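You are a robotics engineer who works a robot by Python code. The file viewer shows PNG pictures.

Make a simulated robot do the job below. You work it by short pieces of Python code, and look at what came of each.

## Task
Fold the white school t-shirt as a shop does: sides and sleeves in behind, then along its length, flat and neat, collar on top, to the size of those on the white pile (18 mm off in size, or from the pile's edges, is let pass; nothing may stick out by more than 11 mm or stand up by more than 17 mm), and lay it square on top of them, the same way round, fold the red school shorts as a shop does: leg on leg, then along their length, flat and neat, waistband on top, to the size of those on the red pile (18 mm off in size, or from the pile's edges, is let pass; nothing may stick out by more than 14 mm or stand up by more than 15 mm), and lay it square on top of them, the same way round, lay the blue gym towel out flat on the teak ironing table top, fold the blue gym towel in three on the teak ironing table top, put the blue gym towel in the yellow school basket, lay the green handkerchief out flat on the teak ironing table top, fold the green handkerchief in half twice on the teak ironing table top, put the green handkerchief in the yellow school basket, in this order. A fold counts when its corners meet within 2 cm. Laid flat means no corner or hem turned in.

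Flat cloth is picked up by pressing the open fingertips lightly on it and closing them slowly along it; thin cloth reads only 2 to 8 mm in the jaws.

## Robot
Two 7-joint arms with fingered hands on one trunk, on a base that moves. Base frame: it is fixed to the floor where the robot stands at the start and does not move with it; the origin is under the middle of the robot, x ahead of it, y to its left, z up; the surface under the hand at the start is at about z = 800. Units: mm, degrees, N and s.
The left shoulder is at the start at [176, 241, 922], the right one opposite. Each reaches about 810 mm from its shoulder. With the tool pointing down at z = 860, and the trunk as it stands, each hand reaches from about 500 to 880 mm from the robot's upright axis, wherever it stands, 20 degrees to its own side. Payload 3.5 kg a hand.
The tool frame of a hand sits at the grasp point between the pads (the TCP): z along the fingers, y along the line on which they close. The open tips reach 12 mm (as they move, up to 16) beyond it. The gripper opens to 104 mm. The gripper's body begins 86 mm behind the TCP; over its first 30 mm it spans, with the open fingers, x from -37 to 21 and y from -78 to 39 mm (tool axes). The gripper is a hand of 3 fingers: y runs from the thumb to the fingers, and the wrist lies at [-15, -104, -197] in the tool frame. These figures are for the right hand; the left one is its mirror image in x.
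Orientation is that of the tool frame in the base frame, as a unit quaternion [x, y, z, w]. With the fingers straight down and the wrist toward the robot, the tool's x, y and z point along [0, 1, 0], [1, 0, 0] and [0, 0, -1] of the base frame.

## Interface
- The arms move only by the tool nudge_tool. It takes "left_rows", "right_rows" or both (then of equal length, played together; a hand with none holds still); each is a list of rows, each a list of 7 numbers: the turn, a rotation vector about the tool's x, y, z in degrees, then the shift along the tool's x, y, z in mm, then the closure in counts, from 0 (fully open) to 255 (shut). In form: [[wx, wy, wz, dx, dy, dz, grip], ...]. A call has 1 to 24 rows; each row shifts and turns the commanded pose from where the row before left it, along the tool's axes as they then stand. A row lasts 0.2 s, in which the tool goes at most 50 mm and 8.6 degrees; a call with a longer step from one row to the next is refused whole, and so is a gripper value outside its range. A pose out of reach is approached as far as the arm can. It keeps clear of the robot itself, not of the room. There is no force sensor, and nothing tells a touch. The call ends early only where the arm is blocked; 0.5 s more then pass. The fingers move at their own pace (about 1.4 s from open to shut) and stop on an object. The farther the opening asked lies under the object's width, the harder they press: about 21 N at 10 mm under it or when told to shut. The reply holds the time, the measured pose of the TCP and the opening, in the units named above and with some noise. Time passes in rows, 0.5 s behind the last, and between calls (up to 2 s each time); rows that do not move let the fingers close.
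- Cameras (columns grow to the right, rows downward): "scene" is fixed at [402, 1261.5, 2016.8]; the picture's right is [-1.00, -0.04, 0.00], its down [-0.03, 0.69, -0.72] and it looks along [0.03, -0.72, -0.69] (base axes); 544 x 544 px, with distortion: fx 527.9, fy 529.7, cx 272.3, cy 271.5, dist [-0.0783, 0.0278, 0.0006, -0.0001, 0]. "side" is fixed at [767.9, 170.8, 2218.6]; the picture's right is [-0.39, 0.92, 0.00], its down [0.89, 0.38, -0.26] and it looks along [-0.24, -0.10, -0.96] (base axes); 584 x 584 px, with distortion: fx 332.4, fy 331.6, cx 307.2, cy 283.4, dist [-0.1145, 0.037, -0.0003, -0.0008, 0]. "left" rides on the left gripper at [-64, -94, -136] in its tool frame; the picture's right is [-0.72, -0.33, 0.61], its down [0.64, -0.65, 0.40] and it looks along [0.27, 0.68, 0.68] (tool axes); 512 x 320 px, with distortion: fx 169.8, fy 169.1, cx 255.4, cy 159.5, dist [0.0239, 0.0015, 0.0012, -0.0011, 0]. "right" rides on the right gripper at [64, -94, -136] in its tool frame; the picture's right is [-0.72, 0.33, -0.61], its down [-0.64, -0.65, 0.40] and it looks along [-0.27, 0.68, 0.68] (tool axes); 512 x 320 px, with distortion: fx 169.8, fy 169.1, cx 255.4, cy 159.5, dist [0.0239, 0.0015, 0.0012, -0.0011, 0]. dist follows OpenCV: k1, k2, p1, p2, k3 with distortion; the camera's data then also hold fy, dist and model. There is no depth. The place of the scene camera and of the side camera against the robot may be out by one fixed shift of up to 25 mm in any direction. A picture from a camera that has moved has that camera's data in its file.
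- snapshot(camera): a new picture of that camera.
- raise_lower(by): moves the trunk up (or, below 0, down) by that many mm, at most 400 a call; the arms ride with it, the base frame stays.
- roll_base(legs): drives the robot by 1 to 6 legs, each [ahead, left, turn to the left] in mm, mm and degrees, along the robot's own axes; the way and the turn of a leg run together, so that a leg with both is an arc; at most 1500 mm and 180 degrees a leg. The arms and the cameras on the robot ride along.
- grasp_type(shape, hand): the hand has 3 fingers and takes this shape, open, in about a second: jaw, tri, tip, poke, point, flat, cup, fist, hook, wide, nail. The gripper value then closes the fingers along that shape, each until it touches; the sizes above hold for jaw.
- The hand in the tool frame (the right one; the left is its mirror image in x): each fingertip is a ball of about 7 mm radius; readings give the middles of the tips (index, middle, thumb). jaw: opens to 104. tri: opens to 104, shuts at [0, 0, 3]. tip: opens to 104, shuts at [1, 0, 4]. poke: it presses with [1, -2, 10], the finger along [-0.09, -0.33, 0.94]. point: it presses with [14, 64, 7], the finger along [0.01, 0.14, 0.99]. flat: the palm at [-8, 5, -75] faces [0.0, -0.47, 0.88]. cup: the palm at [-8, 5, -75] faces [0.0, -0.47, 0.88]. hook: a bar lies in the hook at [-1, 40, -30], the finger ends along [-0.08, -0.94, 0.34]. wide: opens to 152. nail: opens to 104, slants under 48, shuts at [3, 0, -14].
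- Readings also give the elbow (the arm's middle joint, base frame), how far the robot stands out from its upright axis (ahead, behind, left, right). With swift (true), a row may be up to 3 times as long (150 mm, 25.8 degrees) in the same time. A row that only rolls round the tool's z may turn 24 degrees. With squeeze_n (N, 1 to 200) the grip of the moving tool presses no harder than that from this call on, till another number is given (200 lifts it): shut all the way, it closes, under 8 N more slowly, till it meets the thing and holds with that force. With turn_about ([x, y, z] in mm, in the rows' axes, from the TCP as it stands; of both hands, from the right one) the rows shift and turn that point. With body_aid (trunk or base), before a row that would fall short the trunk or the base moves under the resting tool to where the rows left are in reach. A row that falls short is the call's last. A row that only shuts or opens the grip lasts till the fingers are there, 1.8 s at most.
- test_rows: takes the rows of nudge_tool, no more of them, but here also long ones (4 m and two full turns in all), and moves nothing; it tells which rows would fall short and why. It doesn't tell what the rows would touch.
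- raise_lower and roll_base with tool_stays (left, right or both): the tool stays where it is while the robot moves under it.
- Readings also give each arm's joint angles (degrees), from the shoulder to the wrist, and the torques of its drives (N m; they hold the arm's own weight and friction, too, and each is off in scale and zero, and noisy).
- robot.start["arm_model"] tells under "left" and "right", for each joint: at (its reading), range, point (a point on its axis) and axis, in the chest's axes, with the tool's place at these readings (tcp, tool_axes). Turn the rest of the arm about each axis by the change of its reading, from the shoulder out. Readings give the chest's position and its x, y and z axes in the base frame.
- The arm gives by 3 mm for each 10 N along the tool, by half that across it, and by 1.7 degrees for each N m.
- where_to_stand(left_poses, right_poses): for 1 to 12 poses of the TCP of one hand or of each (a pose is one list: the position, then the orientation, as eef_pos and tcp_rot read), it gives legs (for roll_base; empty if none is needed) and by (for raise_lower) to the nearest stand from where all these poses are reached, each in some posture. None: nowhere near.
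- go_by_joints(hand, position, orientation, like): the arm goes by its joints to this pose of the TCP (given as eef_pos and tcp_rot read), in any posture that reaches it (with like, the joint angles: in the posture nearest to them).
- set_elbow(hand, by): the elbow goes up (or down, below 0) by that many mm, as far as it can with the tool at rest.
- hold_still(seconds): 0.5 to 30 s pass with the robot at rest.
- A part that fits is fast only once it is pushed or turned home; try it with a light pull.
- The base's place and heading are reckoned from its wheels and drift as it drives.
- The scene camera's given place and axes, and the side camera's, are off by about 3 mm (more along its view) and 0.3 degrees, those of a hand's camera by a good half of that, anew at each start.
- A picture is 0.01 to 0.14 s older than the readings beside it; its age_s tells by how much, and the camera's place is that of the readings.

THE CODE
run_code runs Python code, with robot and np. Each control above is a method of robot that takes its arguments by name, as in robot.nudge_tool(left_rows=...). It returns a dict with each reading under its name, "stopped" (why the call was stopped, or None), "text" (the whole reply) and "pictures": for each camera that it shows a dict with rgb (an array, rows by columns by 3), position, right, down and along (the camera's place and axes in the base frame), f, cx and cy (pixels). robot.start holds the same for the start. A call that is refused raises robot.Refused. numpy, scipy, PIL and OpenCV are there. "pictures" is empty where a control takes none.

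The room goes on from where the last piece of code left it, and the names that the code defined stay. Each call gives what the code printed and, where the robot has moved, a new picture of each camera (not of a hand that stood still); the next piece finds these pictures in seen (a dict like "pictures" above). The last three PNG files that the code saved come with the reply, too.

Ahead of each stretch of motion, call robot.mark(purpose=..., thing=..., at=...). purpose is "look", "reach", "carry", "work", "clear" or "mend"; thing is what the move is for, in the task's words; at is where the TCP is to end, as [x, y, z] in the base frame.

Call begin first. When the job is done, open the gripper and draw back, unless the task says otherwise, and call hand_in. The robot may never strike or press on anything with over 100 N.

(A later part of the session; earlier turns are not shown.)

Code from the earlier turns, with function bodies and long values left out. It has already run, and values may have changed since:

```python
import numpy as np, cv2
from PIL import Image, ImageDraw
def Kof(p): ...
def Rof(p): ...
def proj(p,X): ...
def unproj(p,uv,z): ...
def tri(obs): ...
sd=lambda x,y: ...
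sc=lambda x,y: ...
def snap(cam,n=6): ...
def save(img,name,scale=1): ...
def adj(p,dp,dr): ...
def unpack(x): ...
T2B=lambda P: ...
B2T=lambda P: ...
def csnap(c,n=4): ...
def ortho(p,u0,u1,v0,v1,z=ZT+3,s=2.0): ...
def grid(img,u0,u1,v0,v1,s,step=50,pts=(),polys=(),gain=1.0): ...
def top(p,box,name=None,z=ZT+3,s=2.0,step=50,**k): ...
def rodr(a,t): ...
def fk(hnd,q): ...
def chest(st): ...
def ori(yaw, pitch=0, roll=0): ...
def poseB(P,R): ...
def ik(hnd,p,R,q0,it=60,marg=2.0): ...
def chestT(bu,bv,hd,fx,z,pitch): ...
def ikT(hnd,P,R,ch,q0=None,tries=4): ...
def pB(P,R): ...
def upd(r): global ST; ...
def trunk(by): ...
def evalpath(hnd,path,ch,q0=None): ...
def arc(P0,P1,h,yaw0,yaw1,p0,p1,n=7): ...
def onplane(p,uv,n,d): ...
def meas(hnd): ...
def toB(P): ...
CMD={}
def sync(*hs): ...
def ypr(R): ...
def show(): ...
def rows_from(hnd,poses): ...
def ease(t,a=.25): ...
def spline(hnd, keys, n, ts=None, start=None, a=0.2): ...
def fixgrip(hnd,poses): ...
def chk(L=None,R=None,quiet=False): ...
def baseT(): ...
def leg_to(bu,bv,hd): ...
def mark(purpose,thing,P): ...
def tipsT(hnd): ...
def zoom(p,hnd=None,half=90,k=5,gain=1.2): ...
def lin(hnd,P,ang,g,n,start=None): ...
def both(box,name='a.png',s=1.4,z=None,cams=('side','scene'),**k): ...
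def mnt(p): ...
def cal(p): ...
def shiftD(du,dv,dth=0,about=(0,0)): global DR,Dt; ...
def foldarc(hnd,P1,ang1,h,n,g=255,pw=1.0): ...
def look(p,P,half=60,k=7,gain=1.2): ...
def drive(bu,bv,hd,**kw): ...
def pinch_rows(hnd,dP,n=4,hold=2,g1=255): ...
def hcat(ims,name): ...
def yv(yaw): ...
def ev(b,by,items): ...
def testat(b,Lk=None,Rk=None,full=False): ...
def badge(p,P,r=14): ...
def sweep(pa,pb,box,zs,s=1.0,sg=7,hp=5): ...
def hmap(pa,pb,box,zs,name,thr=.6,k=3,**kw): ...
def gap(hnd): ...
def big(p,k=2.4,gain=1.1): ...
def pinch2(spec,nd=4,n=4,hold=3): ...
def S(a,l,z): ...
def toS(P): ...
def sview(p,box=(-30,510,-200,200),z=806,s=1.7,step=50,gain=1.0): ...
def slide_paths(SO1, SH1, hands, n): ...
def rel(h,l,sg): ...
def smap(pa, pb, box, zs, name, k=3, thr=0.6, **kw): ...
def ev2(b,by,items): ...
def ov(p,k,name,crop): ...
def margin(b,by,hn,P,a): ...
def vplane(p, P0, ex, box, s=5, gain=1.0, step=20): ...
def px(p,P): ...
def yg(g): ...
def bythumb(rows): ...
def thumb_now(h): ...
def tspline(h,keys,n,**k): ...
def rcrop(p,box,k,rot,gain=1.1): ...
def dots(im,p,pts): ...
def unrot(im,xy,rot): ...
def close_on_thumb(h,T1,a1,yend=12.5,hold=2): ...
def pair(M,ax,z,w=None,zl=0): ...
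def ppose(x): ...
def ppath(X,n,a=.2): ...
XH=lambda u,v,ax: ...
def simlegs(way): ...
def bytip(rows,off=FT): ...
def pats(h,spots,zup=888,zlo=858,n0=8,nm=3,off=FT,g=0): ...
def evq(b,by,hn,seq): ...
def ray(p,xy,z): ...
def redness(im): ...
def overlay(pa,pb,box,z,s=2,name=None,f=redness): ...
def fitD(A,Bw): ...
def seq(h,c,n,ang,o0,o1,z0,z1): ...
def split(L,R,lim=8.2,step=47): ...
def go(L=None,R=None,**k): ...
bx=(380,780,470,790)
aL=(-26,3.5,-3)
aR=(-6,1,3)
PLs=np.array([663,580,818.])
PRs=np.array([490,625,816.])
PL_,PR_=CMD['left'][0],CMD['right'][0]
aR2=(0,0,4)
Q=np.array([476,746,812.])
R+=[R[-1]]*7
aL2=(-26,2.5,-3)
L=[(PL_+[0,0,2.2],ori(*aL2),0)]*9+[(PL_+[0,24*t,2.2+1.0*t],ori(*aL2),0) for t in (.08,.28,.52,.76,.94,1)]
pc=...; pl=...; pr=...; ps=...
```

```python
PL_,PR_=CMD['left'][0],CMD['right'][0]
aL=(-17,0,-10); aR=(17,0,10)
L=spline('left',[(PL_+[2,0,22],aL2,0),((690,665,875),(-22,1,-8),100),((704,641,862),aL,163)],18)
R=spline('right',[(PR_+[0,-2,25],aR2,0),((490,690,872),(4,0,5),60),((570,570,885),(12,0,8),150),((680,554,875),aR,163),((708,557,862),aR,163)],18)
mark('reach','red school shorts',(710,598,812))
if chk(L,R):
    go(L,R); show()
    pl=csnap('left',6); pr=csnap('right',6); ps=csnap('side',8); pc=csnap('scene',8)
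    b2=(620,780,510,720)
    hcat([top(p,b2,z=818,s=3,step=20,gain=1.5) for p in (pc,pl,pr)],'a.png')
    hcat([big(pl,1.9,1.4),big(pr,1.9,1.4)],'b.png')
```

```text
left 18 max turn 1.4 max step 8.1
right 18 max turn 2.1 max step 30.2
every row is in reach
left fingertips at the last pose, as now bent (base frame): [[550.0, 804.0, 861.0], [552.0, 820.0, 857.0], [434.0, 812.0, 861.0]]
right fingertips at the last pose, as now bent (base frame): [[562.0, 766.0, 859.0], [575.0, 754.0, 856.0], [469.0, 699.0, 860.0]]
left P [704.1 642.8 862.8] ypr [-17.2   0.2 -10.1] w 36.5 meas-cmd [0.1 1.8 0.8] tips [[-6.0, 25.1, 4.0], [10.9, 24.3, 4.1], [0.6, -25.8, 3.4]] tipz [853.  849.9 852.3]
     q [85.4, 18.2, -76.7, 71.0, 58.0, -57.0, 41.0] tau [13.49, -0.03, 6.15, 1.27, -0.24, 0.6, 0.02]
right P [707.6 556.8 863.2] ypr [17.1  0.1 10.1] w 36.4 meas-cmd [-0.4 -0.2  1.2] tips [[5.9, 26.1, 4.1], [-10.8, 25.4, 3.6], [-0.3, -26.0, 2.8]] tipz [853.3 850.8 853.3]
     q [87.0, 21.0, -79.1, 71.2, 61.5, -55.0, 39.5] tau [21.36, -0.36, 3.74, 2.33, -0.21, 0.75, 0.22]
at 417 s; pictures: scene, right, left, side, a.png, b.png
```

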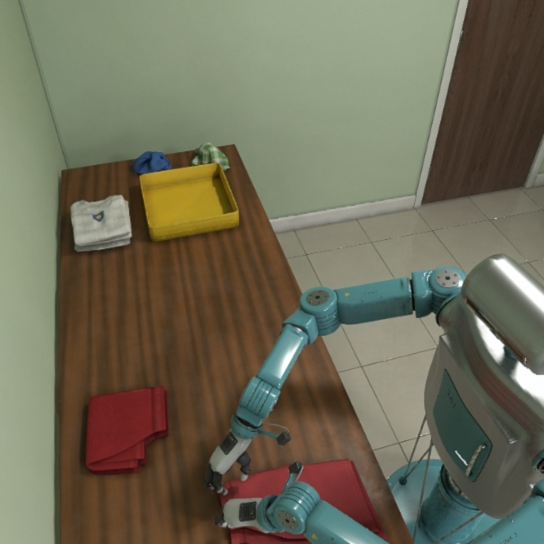

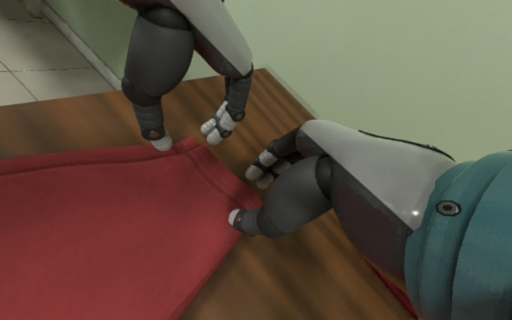

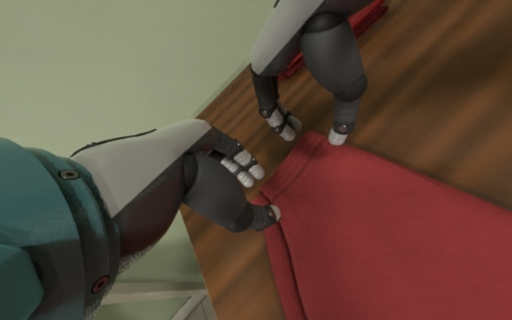

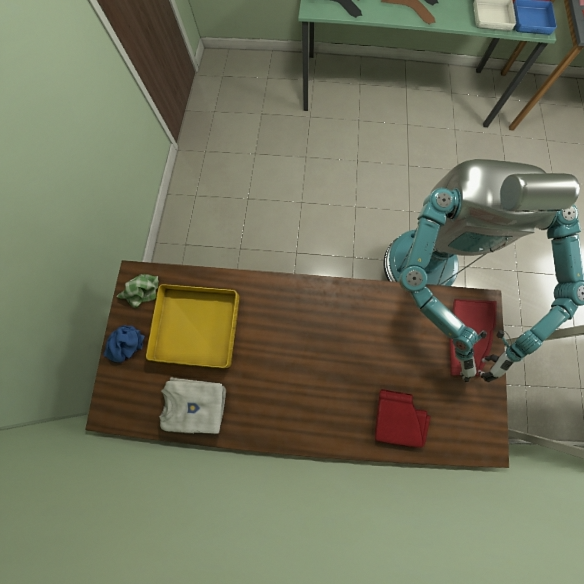

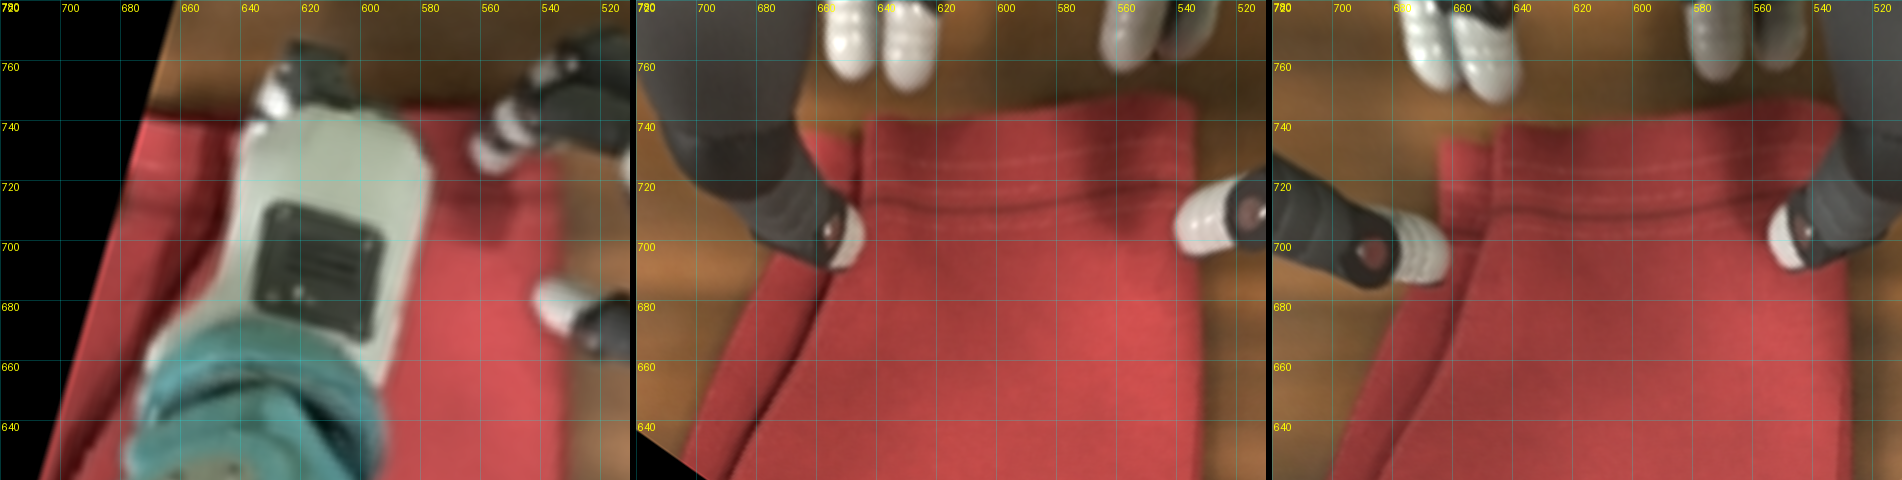

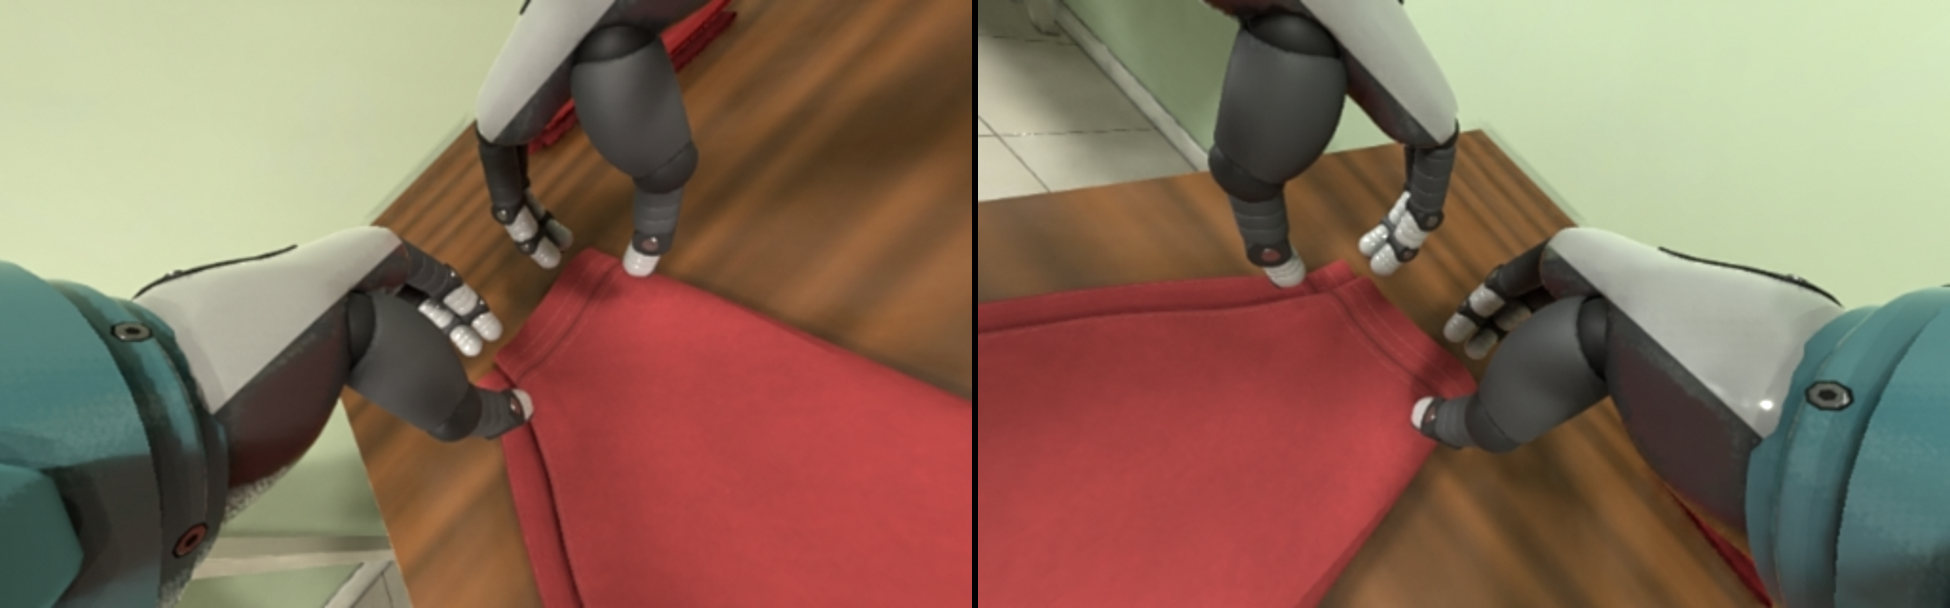

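```python
import inspect
show()
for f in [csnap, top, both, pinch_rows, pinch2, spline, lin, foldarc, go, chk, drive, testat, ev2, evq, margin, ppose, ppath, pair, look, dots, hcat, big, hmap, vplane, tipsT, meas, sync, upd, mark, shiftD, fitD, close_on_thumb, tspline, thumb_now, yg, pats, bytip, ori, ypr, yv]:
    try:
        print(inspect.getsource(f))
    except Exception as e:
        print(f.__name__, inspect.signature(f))
```

```text
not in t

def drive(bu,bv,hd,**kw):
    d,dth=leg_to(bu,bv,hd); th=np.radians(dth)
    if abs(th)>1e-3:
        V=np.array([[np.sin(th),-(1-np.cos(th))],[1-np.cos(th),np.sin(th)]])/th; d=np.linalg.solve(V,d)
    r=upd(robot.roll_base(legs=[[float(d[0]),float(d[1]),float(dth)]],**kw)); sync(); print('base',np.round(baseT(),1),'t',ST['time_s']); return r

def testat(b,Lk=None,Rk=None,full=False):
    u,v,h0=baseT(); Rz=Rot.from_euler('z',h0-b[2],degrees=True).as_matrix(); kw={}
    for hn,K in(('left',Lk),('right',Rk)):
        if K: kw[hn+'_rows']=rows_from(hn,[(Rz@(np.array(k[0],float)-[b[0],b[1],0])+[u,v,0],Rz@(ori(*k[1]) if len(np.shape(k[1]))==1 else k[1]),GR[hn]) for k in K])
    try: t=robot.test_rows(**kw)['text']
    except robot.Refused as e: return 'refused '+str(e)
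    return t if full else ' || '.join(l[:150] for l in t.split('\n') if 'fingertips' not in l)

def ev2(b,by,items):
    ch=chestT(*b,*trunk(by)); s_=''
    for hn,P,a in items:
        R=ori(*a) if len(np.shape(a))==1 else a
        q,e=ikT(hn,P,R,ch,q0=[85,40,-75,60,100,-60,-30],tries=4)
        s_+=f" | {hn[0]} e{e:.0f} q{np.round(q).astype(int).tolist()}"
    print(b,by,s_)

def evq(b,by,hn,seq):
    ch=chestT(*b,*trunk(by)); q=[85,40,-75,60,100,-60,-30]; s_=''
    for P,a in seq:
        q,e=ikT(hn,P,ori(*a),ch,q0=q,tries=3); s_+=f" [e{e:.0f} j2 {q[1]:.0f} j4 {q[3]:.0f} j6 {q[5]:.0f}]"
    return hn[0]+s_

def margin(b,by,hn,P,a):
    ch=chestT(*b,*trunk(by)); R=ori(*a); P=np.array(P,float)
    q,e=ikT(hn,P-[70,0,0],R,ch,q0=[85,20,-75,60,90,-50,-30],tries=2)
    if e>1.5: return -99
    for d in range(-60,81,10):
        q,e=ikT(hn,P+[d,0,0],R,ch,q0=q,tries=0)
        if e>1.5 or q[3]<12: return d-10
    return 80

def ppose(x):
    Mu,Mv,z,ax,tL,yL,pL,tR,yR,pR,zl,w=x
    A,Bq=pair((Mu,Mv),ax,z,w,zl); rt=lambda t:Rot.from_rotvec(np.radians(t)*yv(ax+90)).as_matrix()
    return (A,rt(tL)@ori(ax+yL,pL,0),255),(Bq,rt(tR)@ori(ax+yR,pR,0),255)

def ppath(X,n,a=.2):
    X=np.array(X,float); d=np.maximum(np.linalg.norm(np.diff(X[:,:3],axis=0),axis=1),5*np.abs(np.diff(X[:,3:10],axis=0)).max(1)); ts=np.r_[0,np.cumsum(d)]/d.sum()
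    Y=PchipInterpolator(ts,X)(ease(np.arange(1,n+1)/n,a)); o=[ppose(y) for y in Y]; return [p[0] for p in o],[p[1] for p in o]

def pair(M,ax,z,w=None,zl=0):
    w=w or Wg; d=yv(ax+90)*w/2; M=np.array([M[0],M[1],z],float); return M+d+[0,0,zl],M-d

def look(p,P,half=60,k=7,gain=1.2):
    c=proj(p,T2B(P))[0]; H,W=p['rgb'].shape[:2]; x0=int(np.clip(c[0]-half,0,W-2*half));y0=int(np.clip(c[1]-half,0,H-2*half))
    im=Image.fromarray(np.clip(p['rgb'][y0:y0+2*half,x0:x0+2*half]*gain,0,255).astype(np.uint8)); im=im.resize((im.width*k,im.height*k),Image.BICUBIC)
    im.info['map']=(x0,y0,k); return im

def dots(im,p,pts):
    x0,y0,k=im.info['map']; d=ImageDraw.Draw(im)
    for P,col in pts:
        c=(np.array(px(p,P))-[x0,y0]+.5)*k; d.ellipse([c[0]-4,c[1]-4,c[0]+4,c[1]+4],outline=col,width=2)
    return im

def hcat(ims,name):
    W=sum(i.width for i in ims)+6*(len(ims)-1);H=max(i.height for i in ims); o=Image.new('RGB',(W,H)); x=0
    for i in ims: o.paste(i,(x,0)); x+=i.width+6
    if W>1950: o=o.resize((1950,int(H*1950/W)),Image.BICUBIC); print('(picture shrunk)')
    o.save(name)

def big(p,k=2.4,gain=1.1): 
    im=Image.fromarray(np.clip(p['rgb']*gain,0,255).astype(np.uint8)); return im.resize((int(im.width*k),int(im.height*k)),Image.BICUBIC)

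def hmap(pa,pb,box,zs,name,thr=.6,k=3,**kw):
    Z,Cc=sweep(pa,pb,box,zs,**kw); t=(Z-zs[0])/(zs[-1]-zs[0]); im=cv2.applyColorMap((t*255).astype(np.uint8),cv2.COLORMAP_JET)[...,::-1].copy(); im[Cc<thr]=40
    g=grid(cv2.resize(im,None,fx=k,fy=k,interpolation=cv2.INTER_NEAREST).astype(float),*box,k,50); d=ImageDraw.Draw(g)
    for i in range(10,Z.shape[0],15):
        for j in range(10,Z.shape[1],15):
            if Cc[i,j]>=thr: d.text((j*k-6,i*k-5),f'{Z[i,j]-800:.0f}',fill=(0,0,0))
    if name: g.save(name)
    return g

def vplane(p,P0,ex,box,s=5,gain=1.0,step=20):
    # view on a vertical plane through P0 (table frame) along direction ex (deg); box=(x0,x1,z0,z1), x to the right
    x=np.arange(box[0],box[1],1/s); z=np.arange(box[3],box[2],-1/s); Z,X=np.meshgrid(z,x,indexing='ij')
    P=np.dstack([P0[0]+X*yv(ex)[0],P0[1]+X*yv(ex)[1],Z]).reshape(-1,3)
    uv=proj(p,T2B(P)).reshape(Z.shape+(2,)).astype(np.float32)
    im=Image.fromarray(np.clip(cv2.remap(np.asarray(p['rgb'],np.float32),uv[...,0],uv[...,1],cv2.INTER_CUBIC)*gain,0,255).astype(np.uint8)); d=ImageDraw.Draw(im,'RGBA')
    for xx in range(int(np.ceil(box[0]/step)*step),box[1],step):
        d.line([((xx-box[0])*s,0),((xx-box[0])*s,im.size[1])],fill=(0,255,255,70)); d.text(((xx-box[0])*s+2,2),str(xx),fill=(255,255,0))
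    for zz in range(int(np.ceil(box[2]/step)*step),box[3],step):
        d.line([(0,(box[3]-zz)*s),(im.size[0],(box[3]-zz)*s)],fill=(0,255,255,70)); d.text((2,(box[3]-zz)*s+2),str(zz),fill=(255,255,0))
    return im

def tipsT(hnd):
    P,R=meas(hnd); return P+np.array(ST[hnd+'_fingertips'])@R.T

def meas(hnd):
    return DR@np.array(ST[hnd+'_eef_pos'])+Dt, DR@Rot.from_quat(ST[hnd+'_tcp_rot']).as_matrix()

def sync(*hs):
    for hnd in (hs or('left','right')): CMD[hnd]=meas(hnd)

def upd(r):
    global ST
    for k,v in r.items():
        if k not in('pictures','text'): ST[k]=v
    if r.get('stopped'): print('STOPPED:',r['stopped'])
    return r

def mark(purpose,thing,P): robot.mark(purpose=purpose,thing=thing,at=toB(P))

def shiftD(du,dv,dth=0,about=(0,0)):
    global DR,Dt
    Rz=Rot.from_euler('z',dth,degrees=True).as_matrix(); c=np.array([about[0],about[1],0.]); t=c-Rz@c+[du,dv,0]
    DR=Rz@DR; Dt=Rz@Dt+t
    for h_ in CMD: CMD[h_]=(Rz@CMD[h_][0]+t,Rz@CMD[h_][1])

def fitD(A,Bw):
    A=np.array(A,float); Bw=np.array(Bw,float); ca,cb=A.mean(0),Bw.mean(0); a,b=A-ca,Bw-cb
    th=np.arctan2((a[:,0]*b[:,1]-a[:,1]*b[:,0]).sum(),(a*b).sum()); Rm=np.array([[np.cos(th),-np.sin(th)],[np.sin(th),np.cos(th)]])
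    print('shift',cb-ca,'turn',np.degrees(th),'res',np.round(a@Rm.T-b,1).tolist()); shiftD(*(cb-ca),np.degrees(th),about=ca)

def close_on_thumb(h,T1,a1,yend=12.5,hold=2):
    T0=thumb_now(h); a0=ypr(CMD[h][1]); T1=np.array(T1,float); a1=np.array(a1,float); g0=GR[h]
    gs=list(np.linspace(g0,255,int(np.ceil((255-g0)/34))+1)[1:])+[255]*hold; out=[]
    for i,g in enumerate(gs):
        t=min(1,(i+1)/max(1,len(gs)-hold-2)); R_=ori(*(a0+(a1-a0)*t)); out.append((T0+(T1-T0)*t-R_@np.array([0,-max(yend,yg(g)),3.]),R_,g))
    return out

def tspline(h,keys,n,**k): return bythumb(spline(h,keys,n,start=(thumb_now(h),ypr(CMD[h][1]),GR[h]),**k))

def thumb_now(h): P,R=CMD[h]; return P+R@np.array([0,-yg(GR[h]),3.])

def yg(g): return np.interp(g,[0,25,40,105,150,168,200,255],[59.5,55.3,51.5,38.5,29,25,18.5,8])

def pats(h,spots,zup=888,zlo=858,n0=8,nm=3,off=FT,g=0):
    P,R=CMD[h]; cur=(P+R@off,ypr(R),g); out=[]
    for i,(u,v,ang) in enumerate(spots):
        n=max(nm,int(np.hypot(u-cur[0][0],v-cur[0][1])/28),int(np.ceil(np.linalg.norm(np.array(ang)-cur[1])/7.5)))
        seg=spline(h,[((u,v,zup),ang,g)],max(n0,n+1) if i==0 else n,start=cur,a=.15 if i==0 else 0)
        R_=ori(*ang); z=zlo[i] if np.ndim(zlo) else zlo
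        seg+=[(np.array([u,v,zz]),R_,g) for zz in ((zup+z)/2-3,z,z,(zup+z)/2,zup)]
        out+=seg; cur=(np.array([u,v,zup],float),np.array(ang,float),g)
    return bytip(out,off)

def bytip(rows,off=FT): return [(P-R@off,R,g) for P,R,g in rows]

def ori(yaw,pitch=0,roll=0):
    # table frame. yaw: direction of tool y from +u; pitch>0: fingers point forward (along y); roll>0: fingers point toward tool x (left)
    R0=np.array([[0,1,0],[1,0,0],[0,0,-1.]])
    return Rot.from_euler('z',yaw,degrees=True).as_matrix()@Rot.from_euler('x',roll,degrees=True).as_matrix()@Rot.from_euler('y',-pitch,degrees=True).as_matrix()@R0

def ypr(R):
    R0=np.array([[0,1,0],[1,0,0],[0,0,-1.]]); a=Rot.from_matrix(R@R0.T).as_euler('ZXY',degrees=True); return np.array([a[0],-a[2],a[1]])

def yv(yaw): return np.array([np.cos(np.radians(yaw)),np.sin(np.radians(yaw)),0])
at 417 s; pictures: none, as the robot has not moved
```

```python
show()
```

```text
left P [704.1 642.8 862.8] ypr [-17.2   0.2 -10.1] w 36.5 meas-cmd [0.1 1.8 0.8] tips [[-6.0, 25.1, 4.0], [10.9, 24.3, 4.1], [0.6, -25.8, 3.4]] tipz [853.  849.9 852.3]
     q [85.4, 18.2, -76.7, 71.0, 58.0, -57.0, 41.0] tau [13.49, -0.03, 6.15, 1.27, -0.24, 0.6, 0.02]
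right P [707.6 556.8 863.2] ypr [17.1  0.1 10.1] w 36.4 meas-cmd [-0.4 -0.2  1.2] tips [[5.9, 26.1, 4.1], [-10.8, 25.4, 3.6], [-0.3, -26.0, 2.8]] tipz [853.3 850.8 853.3]
     q [87.0, 21.0, -79.1, 71.2, 61.5, -55.0, 39.5] tau [21.36, -0.36, 3.74, 2.33, -0.21, 0.75, 0.22]
at 417 s; pictures: none, as the robot has not moved
```

```python
ps=csnap('side');pc=csnap('scene')
hcat([top(ps,(330,1120,130,800),s=1.4),top(pc,(330,1120,130,800),s=1.4)],'a.png')
pl=csnap('left');pr=csnap('right')
hcat([big(pl,1.9),big(pr,1.9)],'b.png')
hcat([big(ps,1.6),big(pc,1.7)],'c.png')
```

```text
at 417 s; pictures: a.png, b.png, c.png
```

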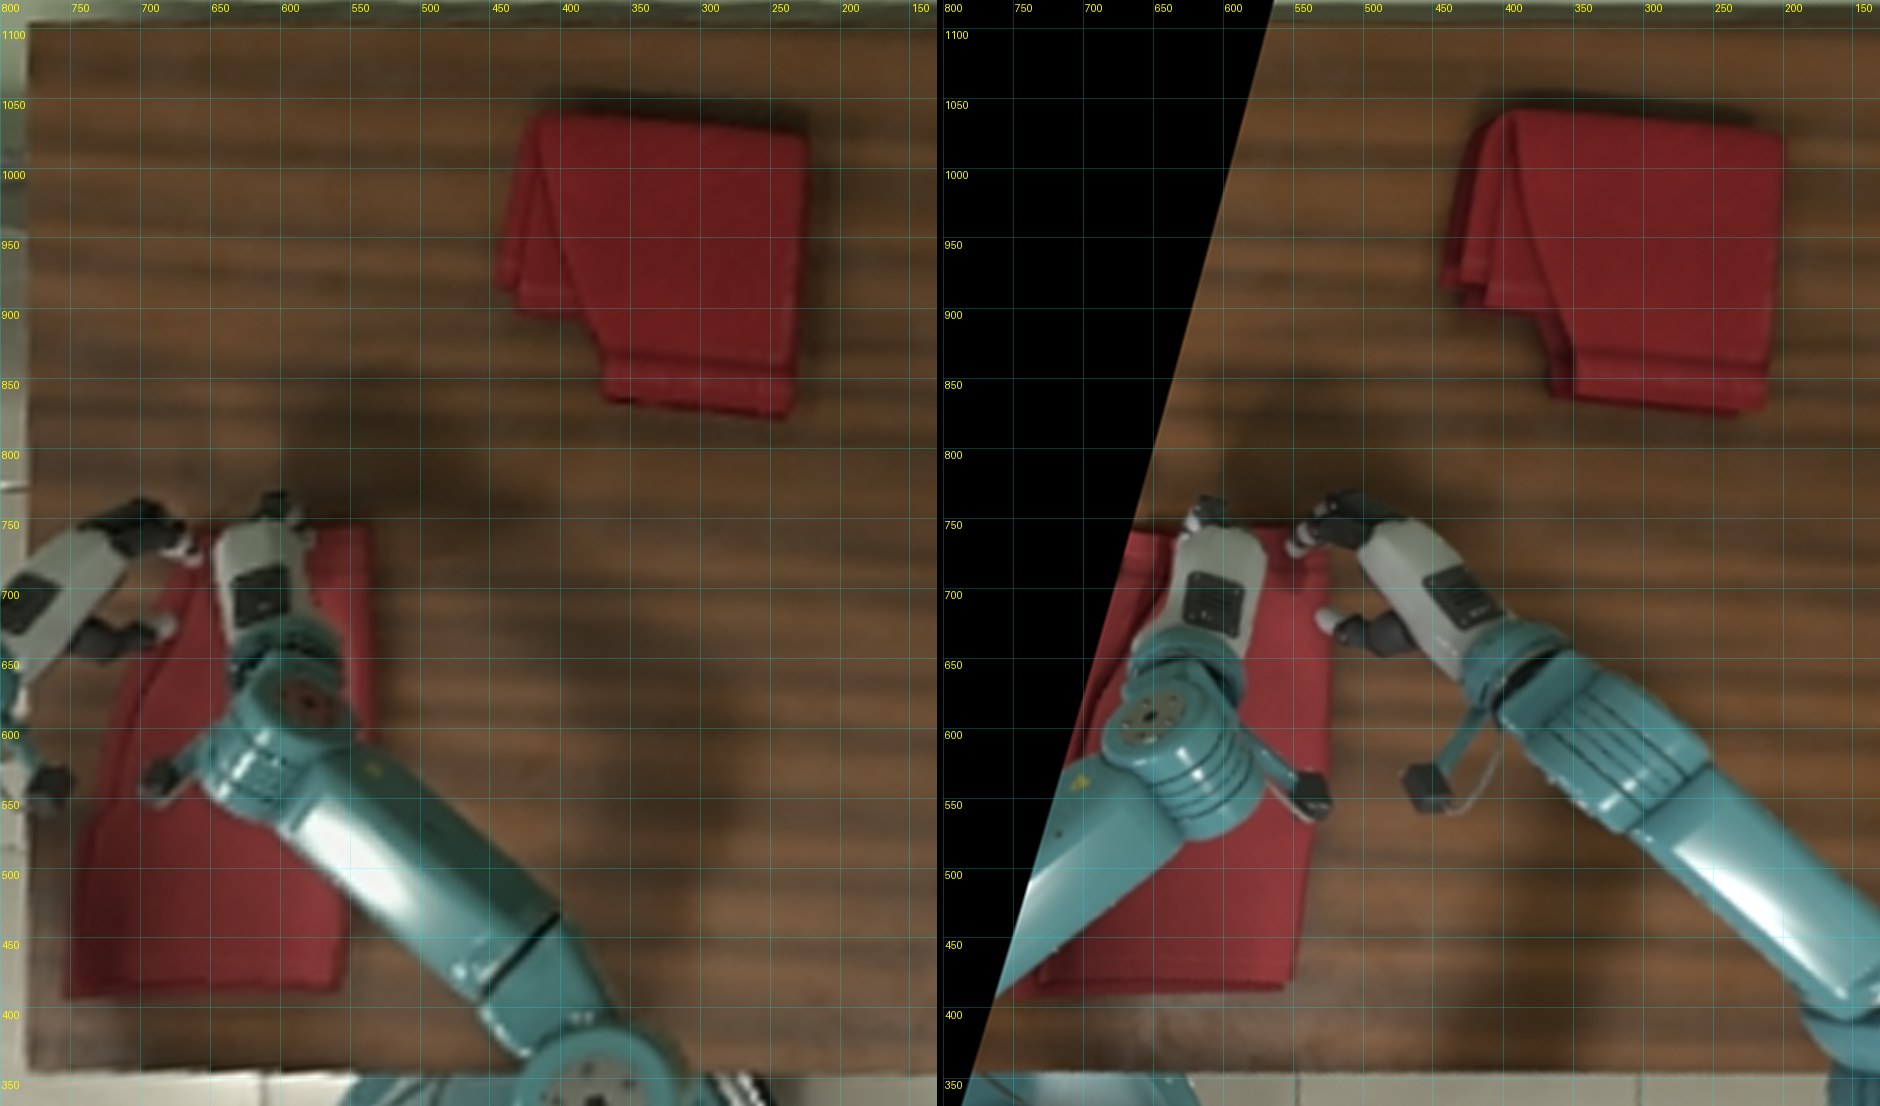

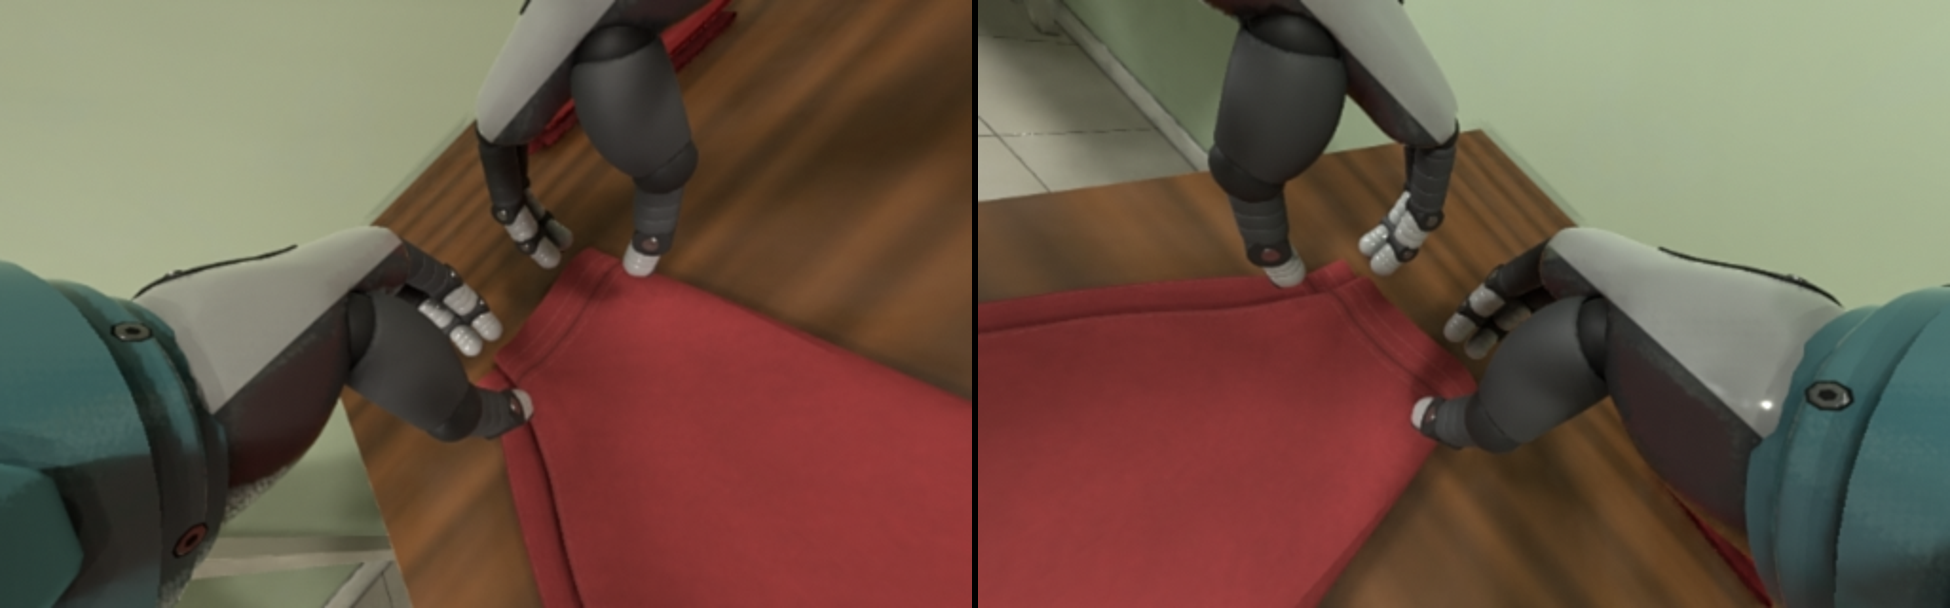

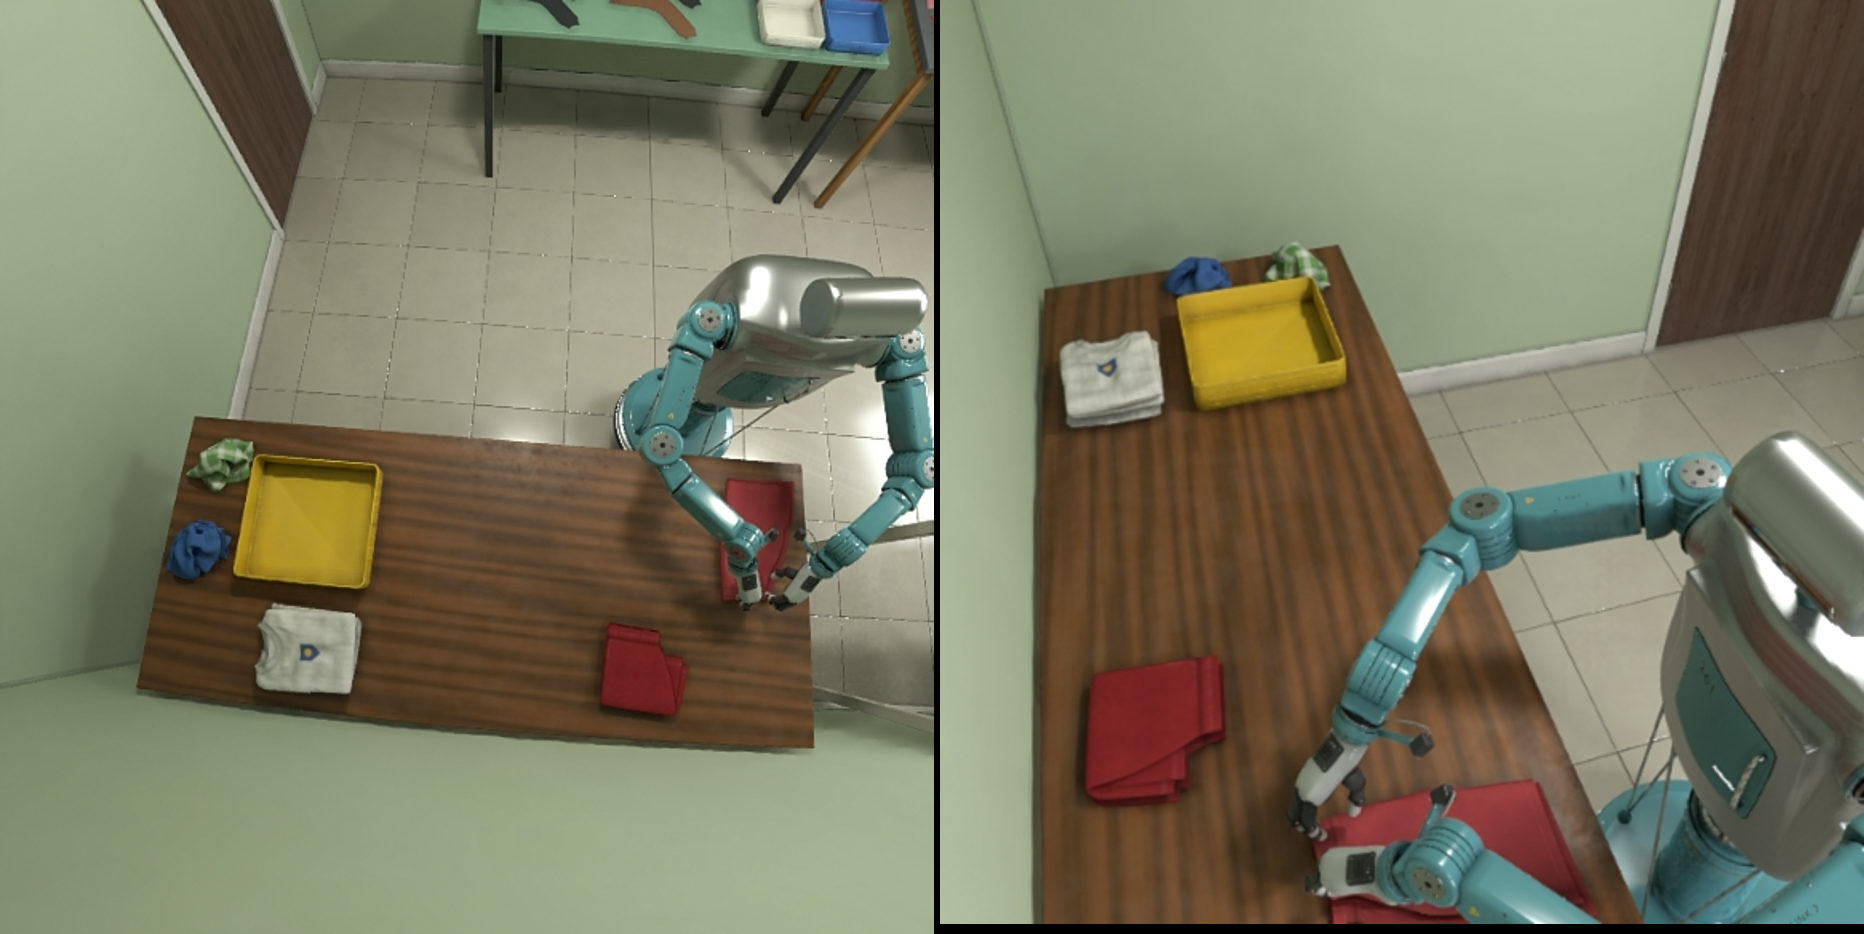

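```python
def tipdots(im,box,s,pts,col):
    d=ImageDraw.Draw(im)
    for P in pts:
        x=(box[3]-P[1])*s;y=(box[1]-P[0])*s; d.ellipse([x-7*s,y-7*s,x+7*s,y+7*s],outline=col,width=2)
    return im
def tipsat(h,P,ang,g):
    R=ori(*ang); y=yg(g); sx=1 if h=='right' else -1
    return [np.array(P)+R@np.array(t) for t in([6*sx,y,4],[-11*sx,y,4],[0,-y-.7,3])]
box=(600,780,500,720)
PL=(704,636,811);PR=(708,553,811)
ims=[]
for p in(pl,pr):
    im=top(p,box,z=808,s=4,step=20,gain=1.2); tipdots(im,box,4,tipsat('left',PL,aL,150),'cyan'); tipdots(im,box,4,tipsat('right',PR,aR,150),'lime'); ims.append(im)
hcat(ims,'a.png'); print(aL,aR,tipsat('left',PL,aL,150),tipsat('right',PR,aR,150))
```

```text
(-17, 0, -10) (17, 0, 10) [array([729.80217914, 621.20632022, 808.10265805]), array([734.69698781, 637.21651797, 805.15063903]), array([675.44543931, 644.1852579 , 808.04557674])] [array([733.80217914, 567.79367978, 808.10265805]), array([738.69698781, 551.78348203, 805.15063903]), array([679.44543931, 544.8147421 , 808.04557674])]
at 417 s; pictures: a.png
```

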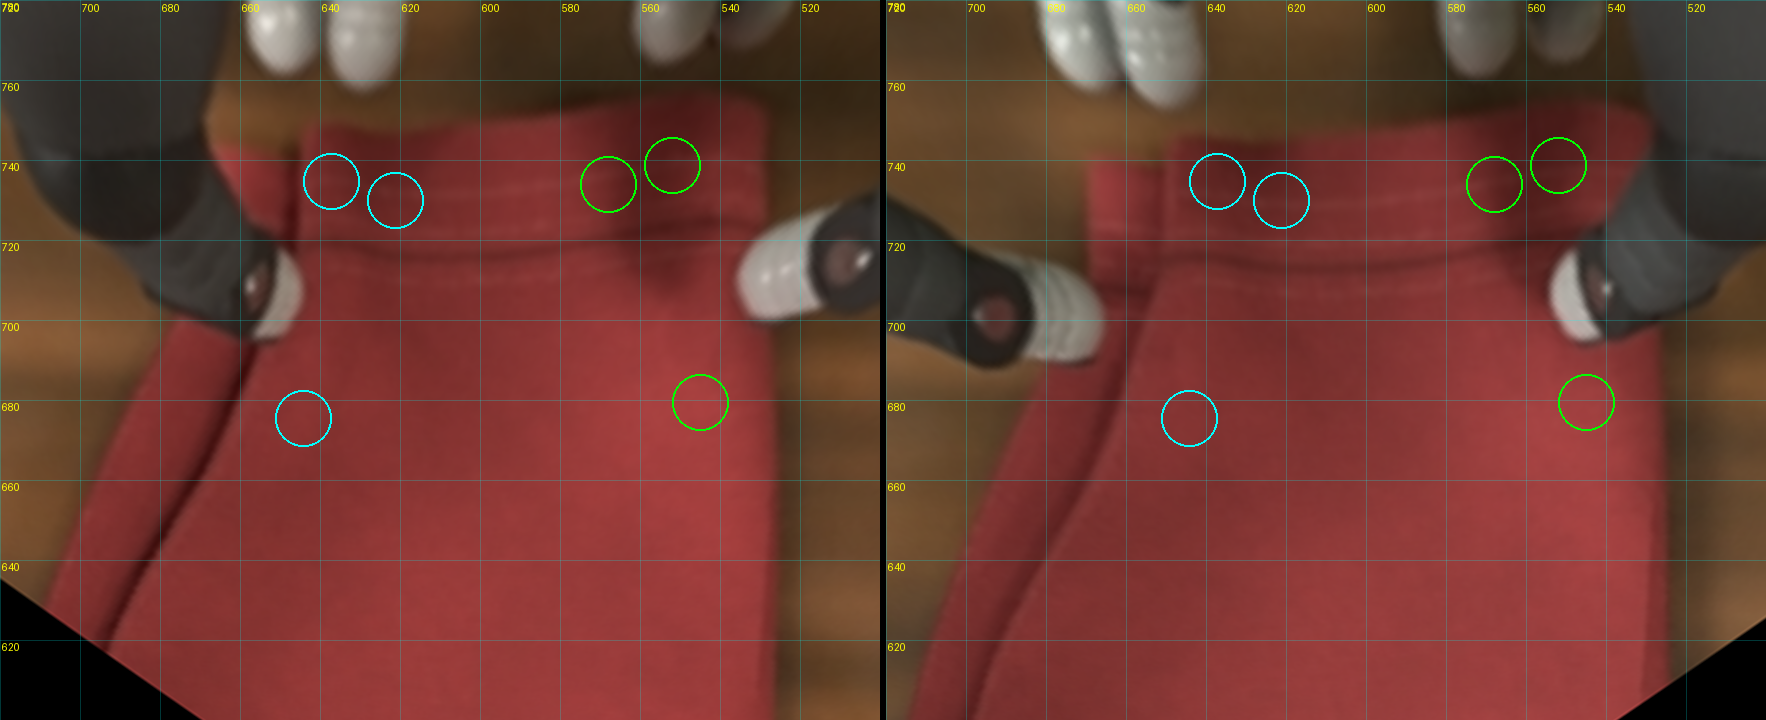

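```python
PL=np.array([703,636,811.5]);PR=np.array([707.5,553.5,811.5])
mark('reach','red school shorts',PR)
L,R=pinch2({'left':(PL,aL,150,-17*yv(aL[0])),'right':(PR,aR,150,-17*yv(aR[0]))},nd=4,n=5,hold=3)
if chk(L,R):
    go(L,R); show()
    pl=csnap('left');pr=csnap('right'); hcat([big(pl,1.9),big(pr,1.9)],'b.png')
```

```text
left 13 max turn 0.0 max step 15.9
right 13 max turn 0.0 max step 15.8
every row is in reach
left fingertips at the last pose, as now bent (base frame): [[501.0, 799.0, 810.0], [501.0, 816.0, 807.0], [450.0, 807.0, 810.0]]
right fingertips at the last pose, as now bent (base frame): [[524.0, 738.0, 809.0], [533.0, 724.0, 806.0], [484.0, 704.0, 809.0]]
left P [686.1 639.2 817.3] ypr [-17.5   0.8 -10.2] w 10.1 meas-cmd [-0.6 -1.8  5.8] tips [[-7.9, 11.2, 3.7], [11.1, 11.8, 2.5], [-3.3, -2.9, -0.1]] tipz [808.2 806.  810.9]
     q [79.7, 19.3, -77.6, 73.9, 52.0, -53.3, 44.5] tau [9.82, 2.58, 3.39, 0.35, -0.15, -0.85, -0.14]
right P [691.9 551.2 815.5] ypr [17.1  0.6 10.2] w 11.7 meas-cmd [0.7 2.7 4. ] tips [[4.4, 11.9, 3.9], [-10.6, 13.4, 2.8], [1.6, -0.4, -1.1]] tipz [805.6 804.  809.9]
     q [82.1, 23.5, -81.5, 74.6, 56.6, -50.1, 43.1] tau [15.97, 1.62, 1.74, 0.71, -0.19, -1.1, -0.08]
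at 420 s; pictures: scene, right, left, side, b.png
```

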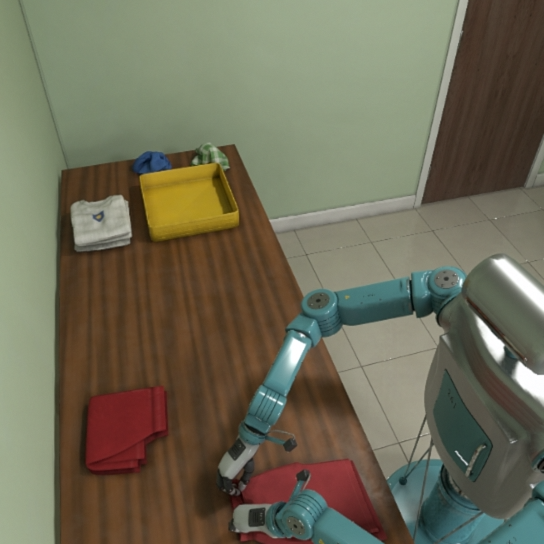

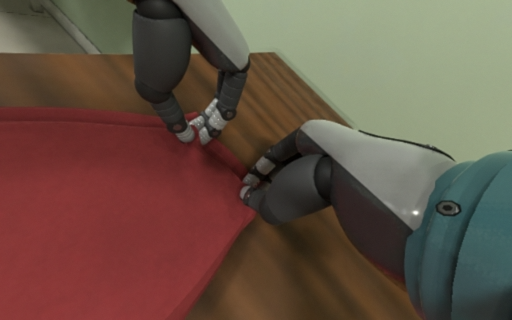

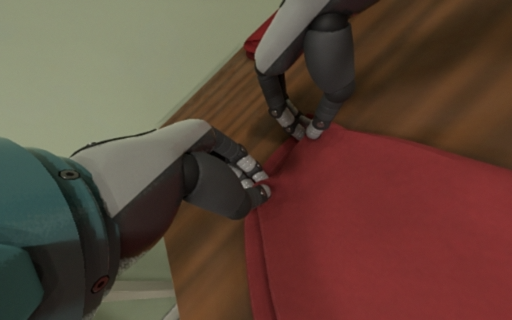

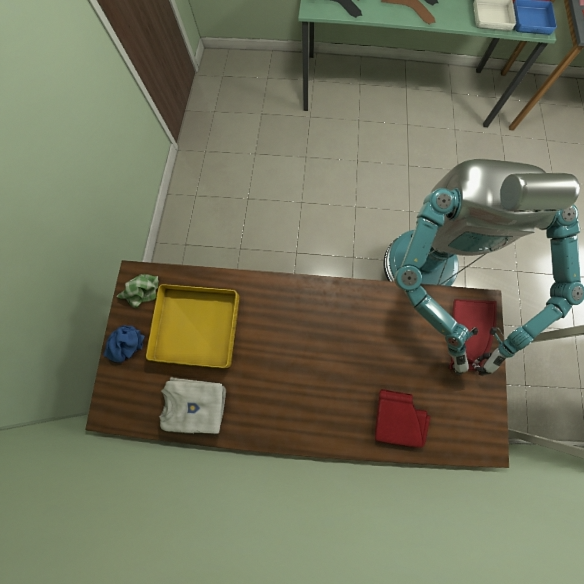

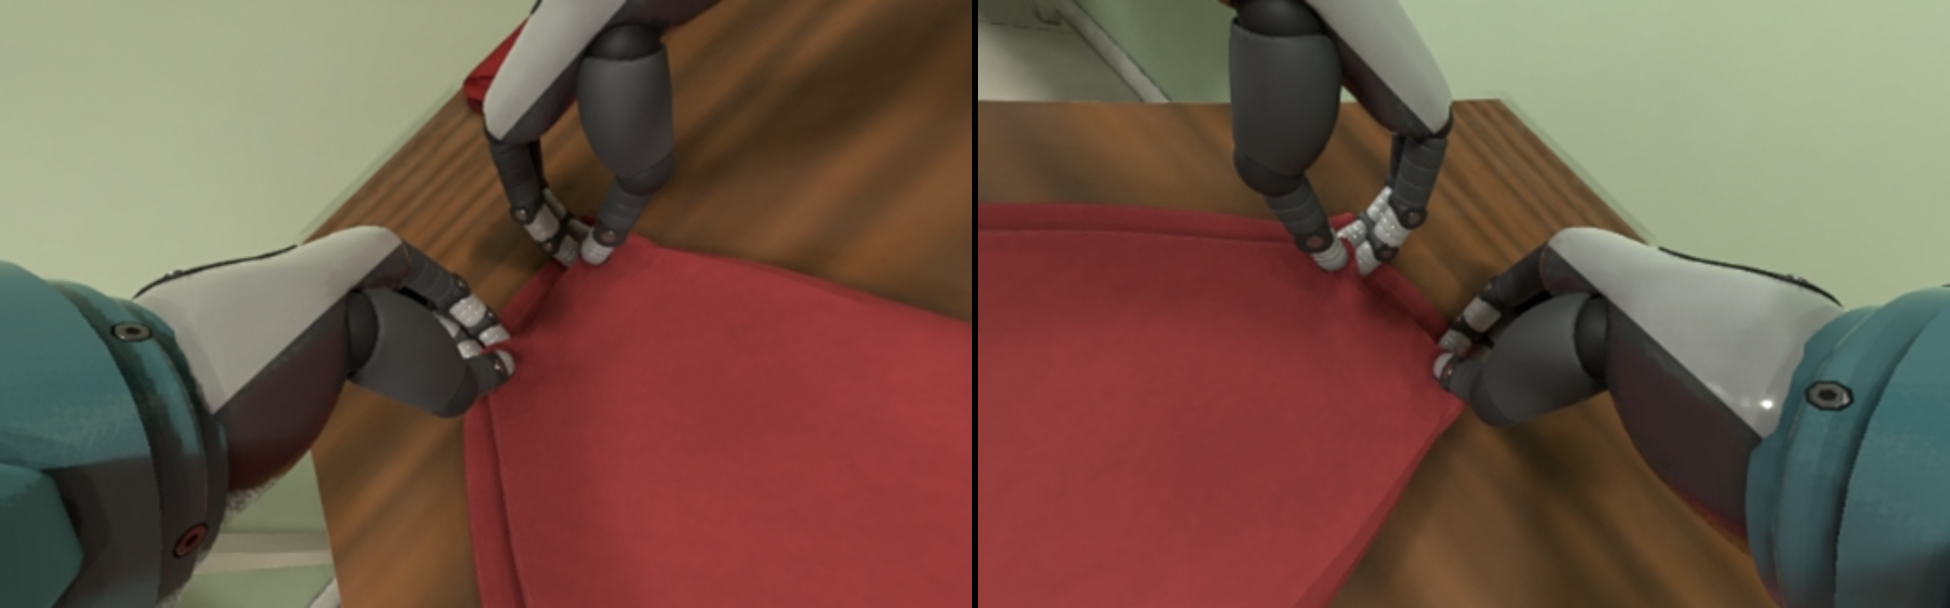

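```python
print(gap('left'),gap('right'))
PLm=meas('left')[0];PRm=meas('right')[0]
hcat([look(pl,PLm,45,10,1.4),look(pl,PRm,45,10,1.4)],'a.png')
hcat([look(pr,PLm,45,10,1.4),look(pr,PRm,45,10,1.4)],'b.png')
ps=csnap('side');pc=csnap('scene')
hcat([look(ps,(PLm+PRm)/2,30,15,1.3),look(pc,(PLm+PRm)/2,45,10,1.3)],'c.png')
```

```text
14.700000000000001 13.8
at 420 s; pictures: a.png, b.png, c.png
```

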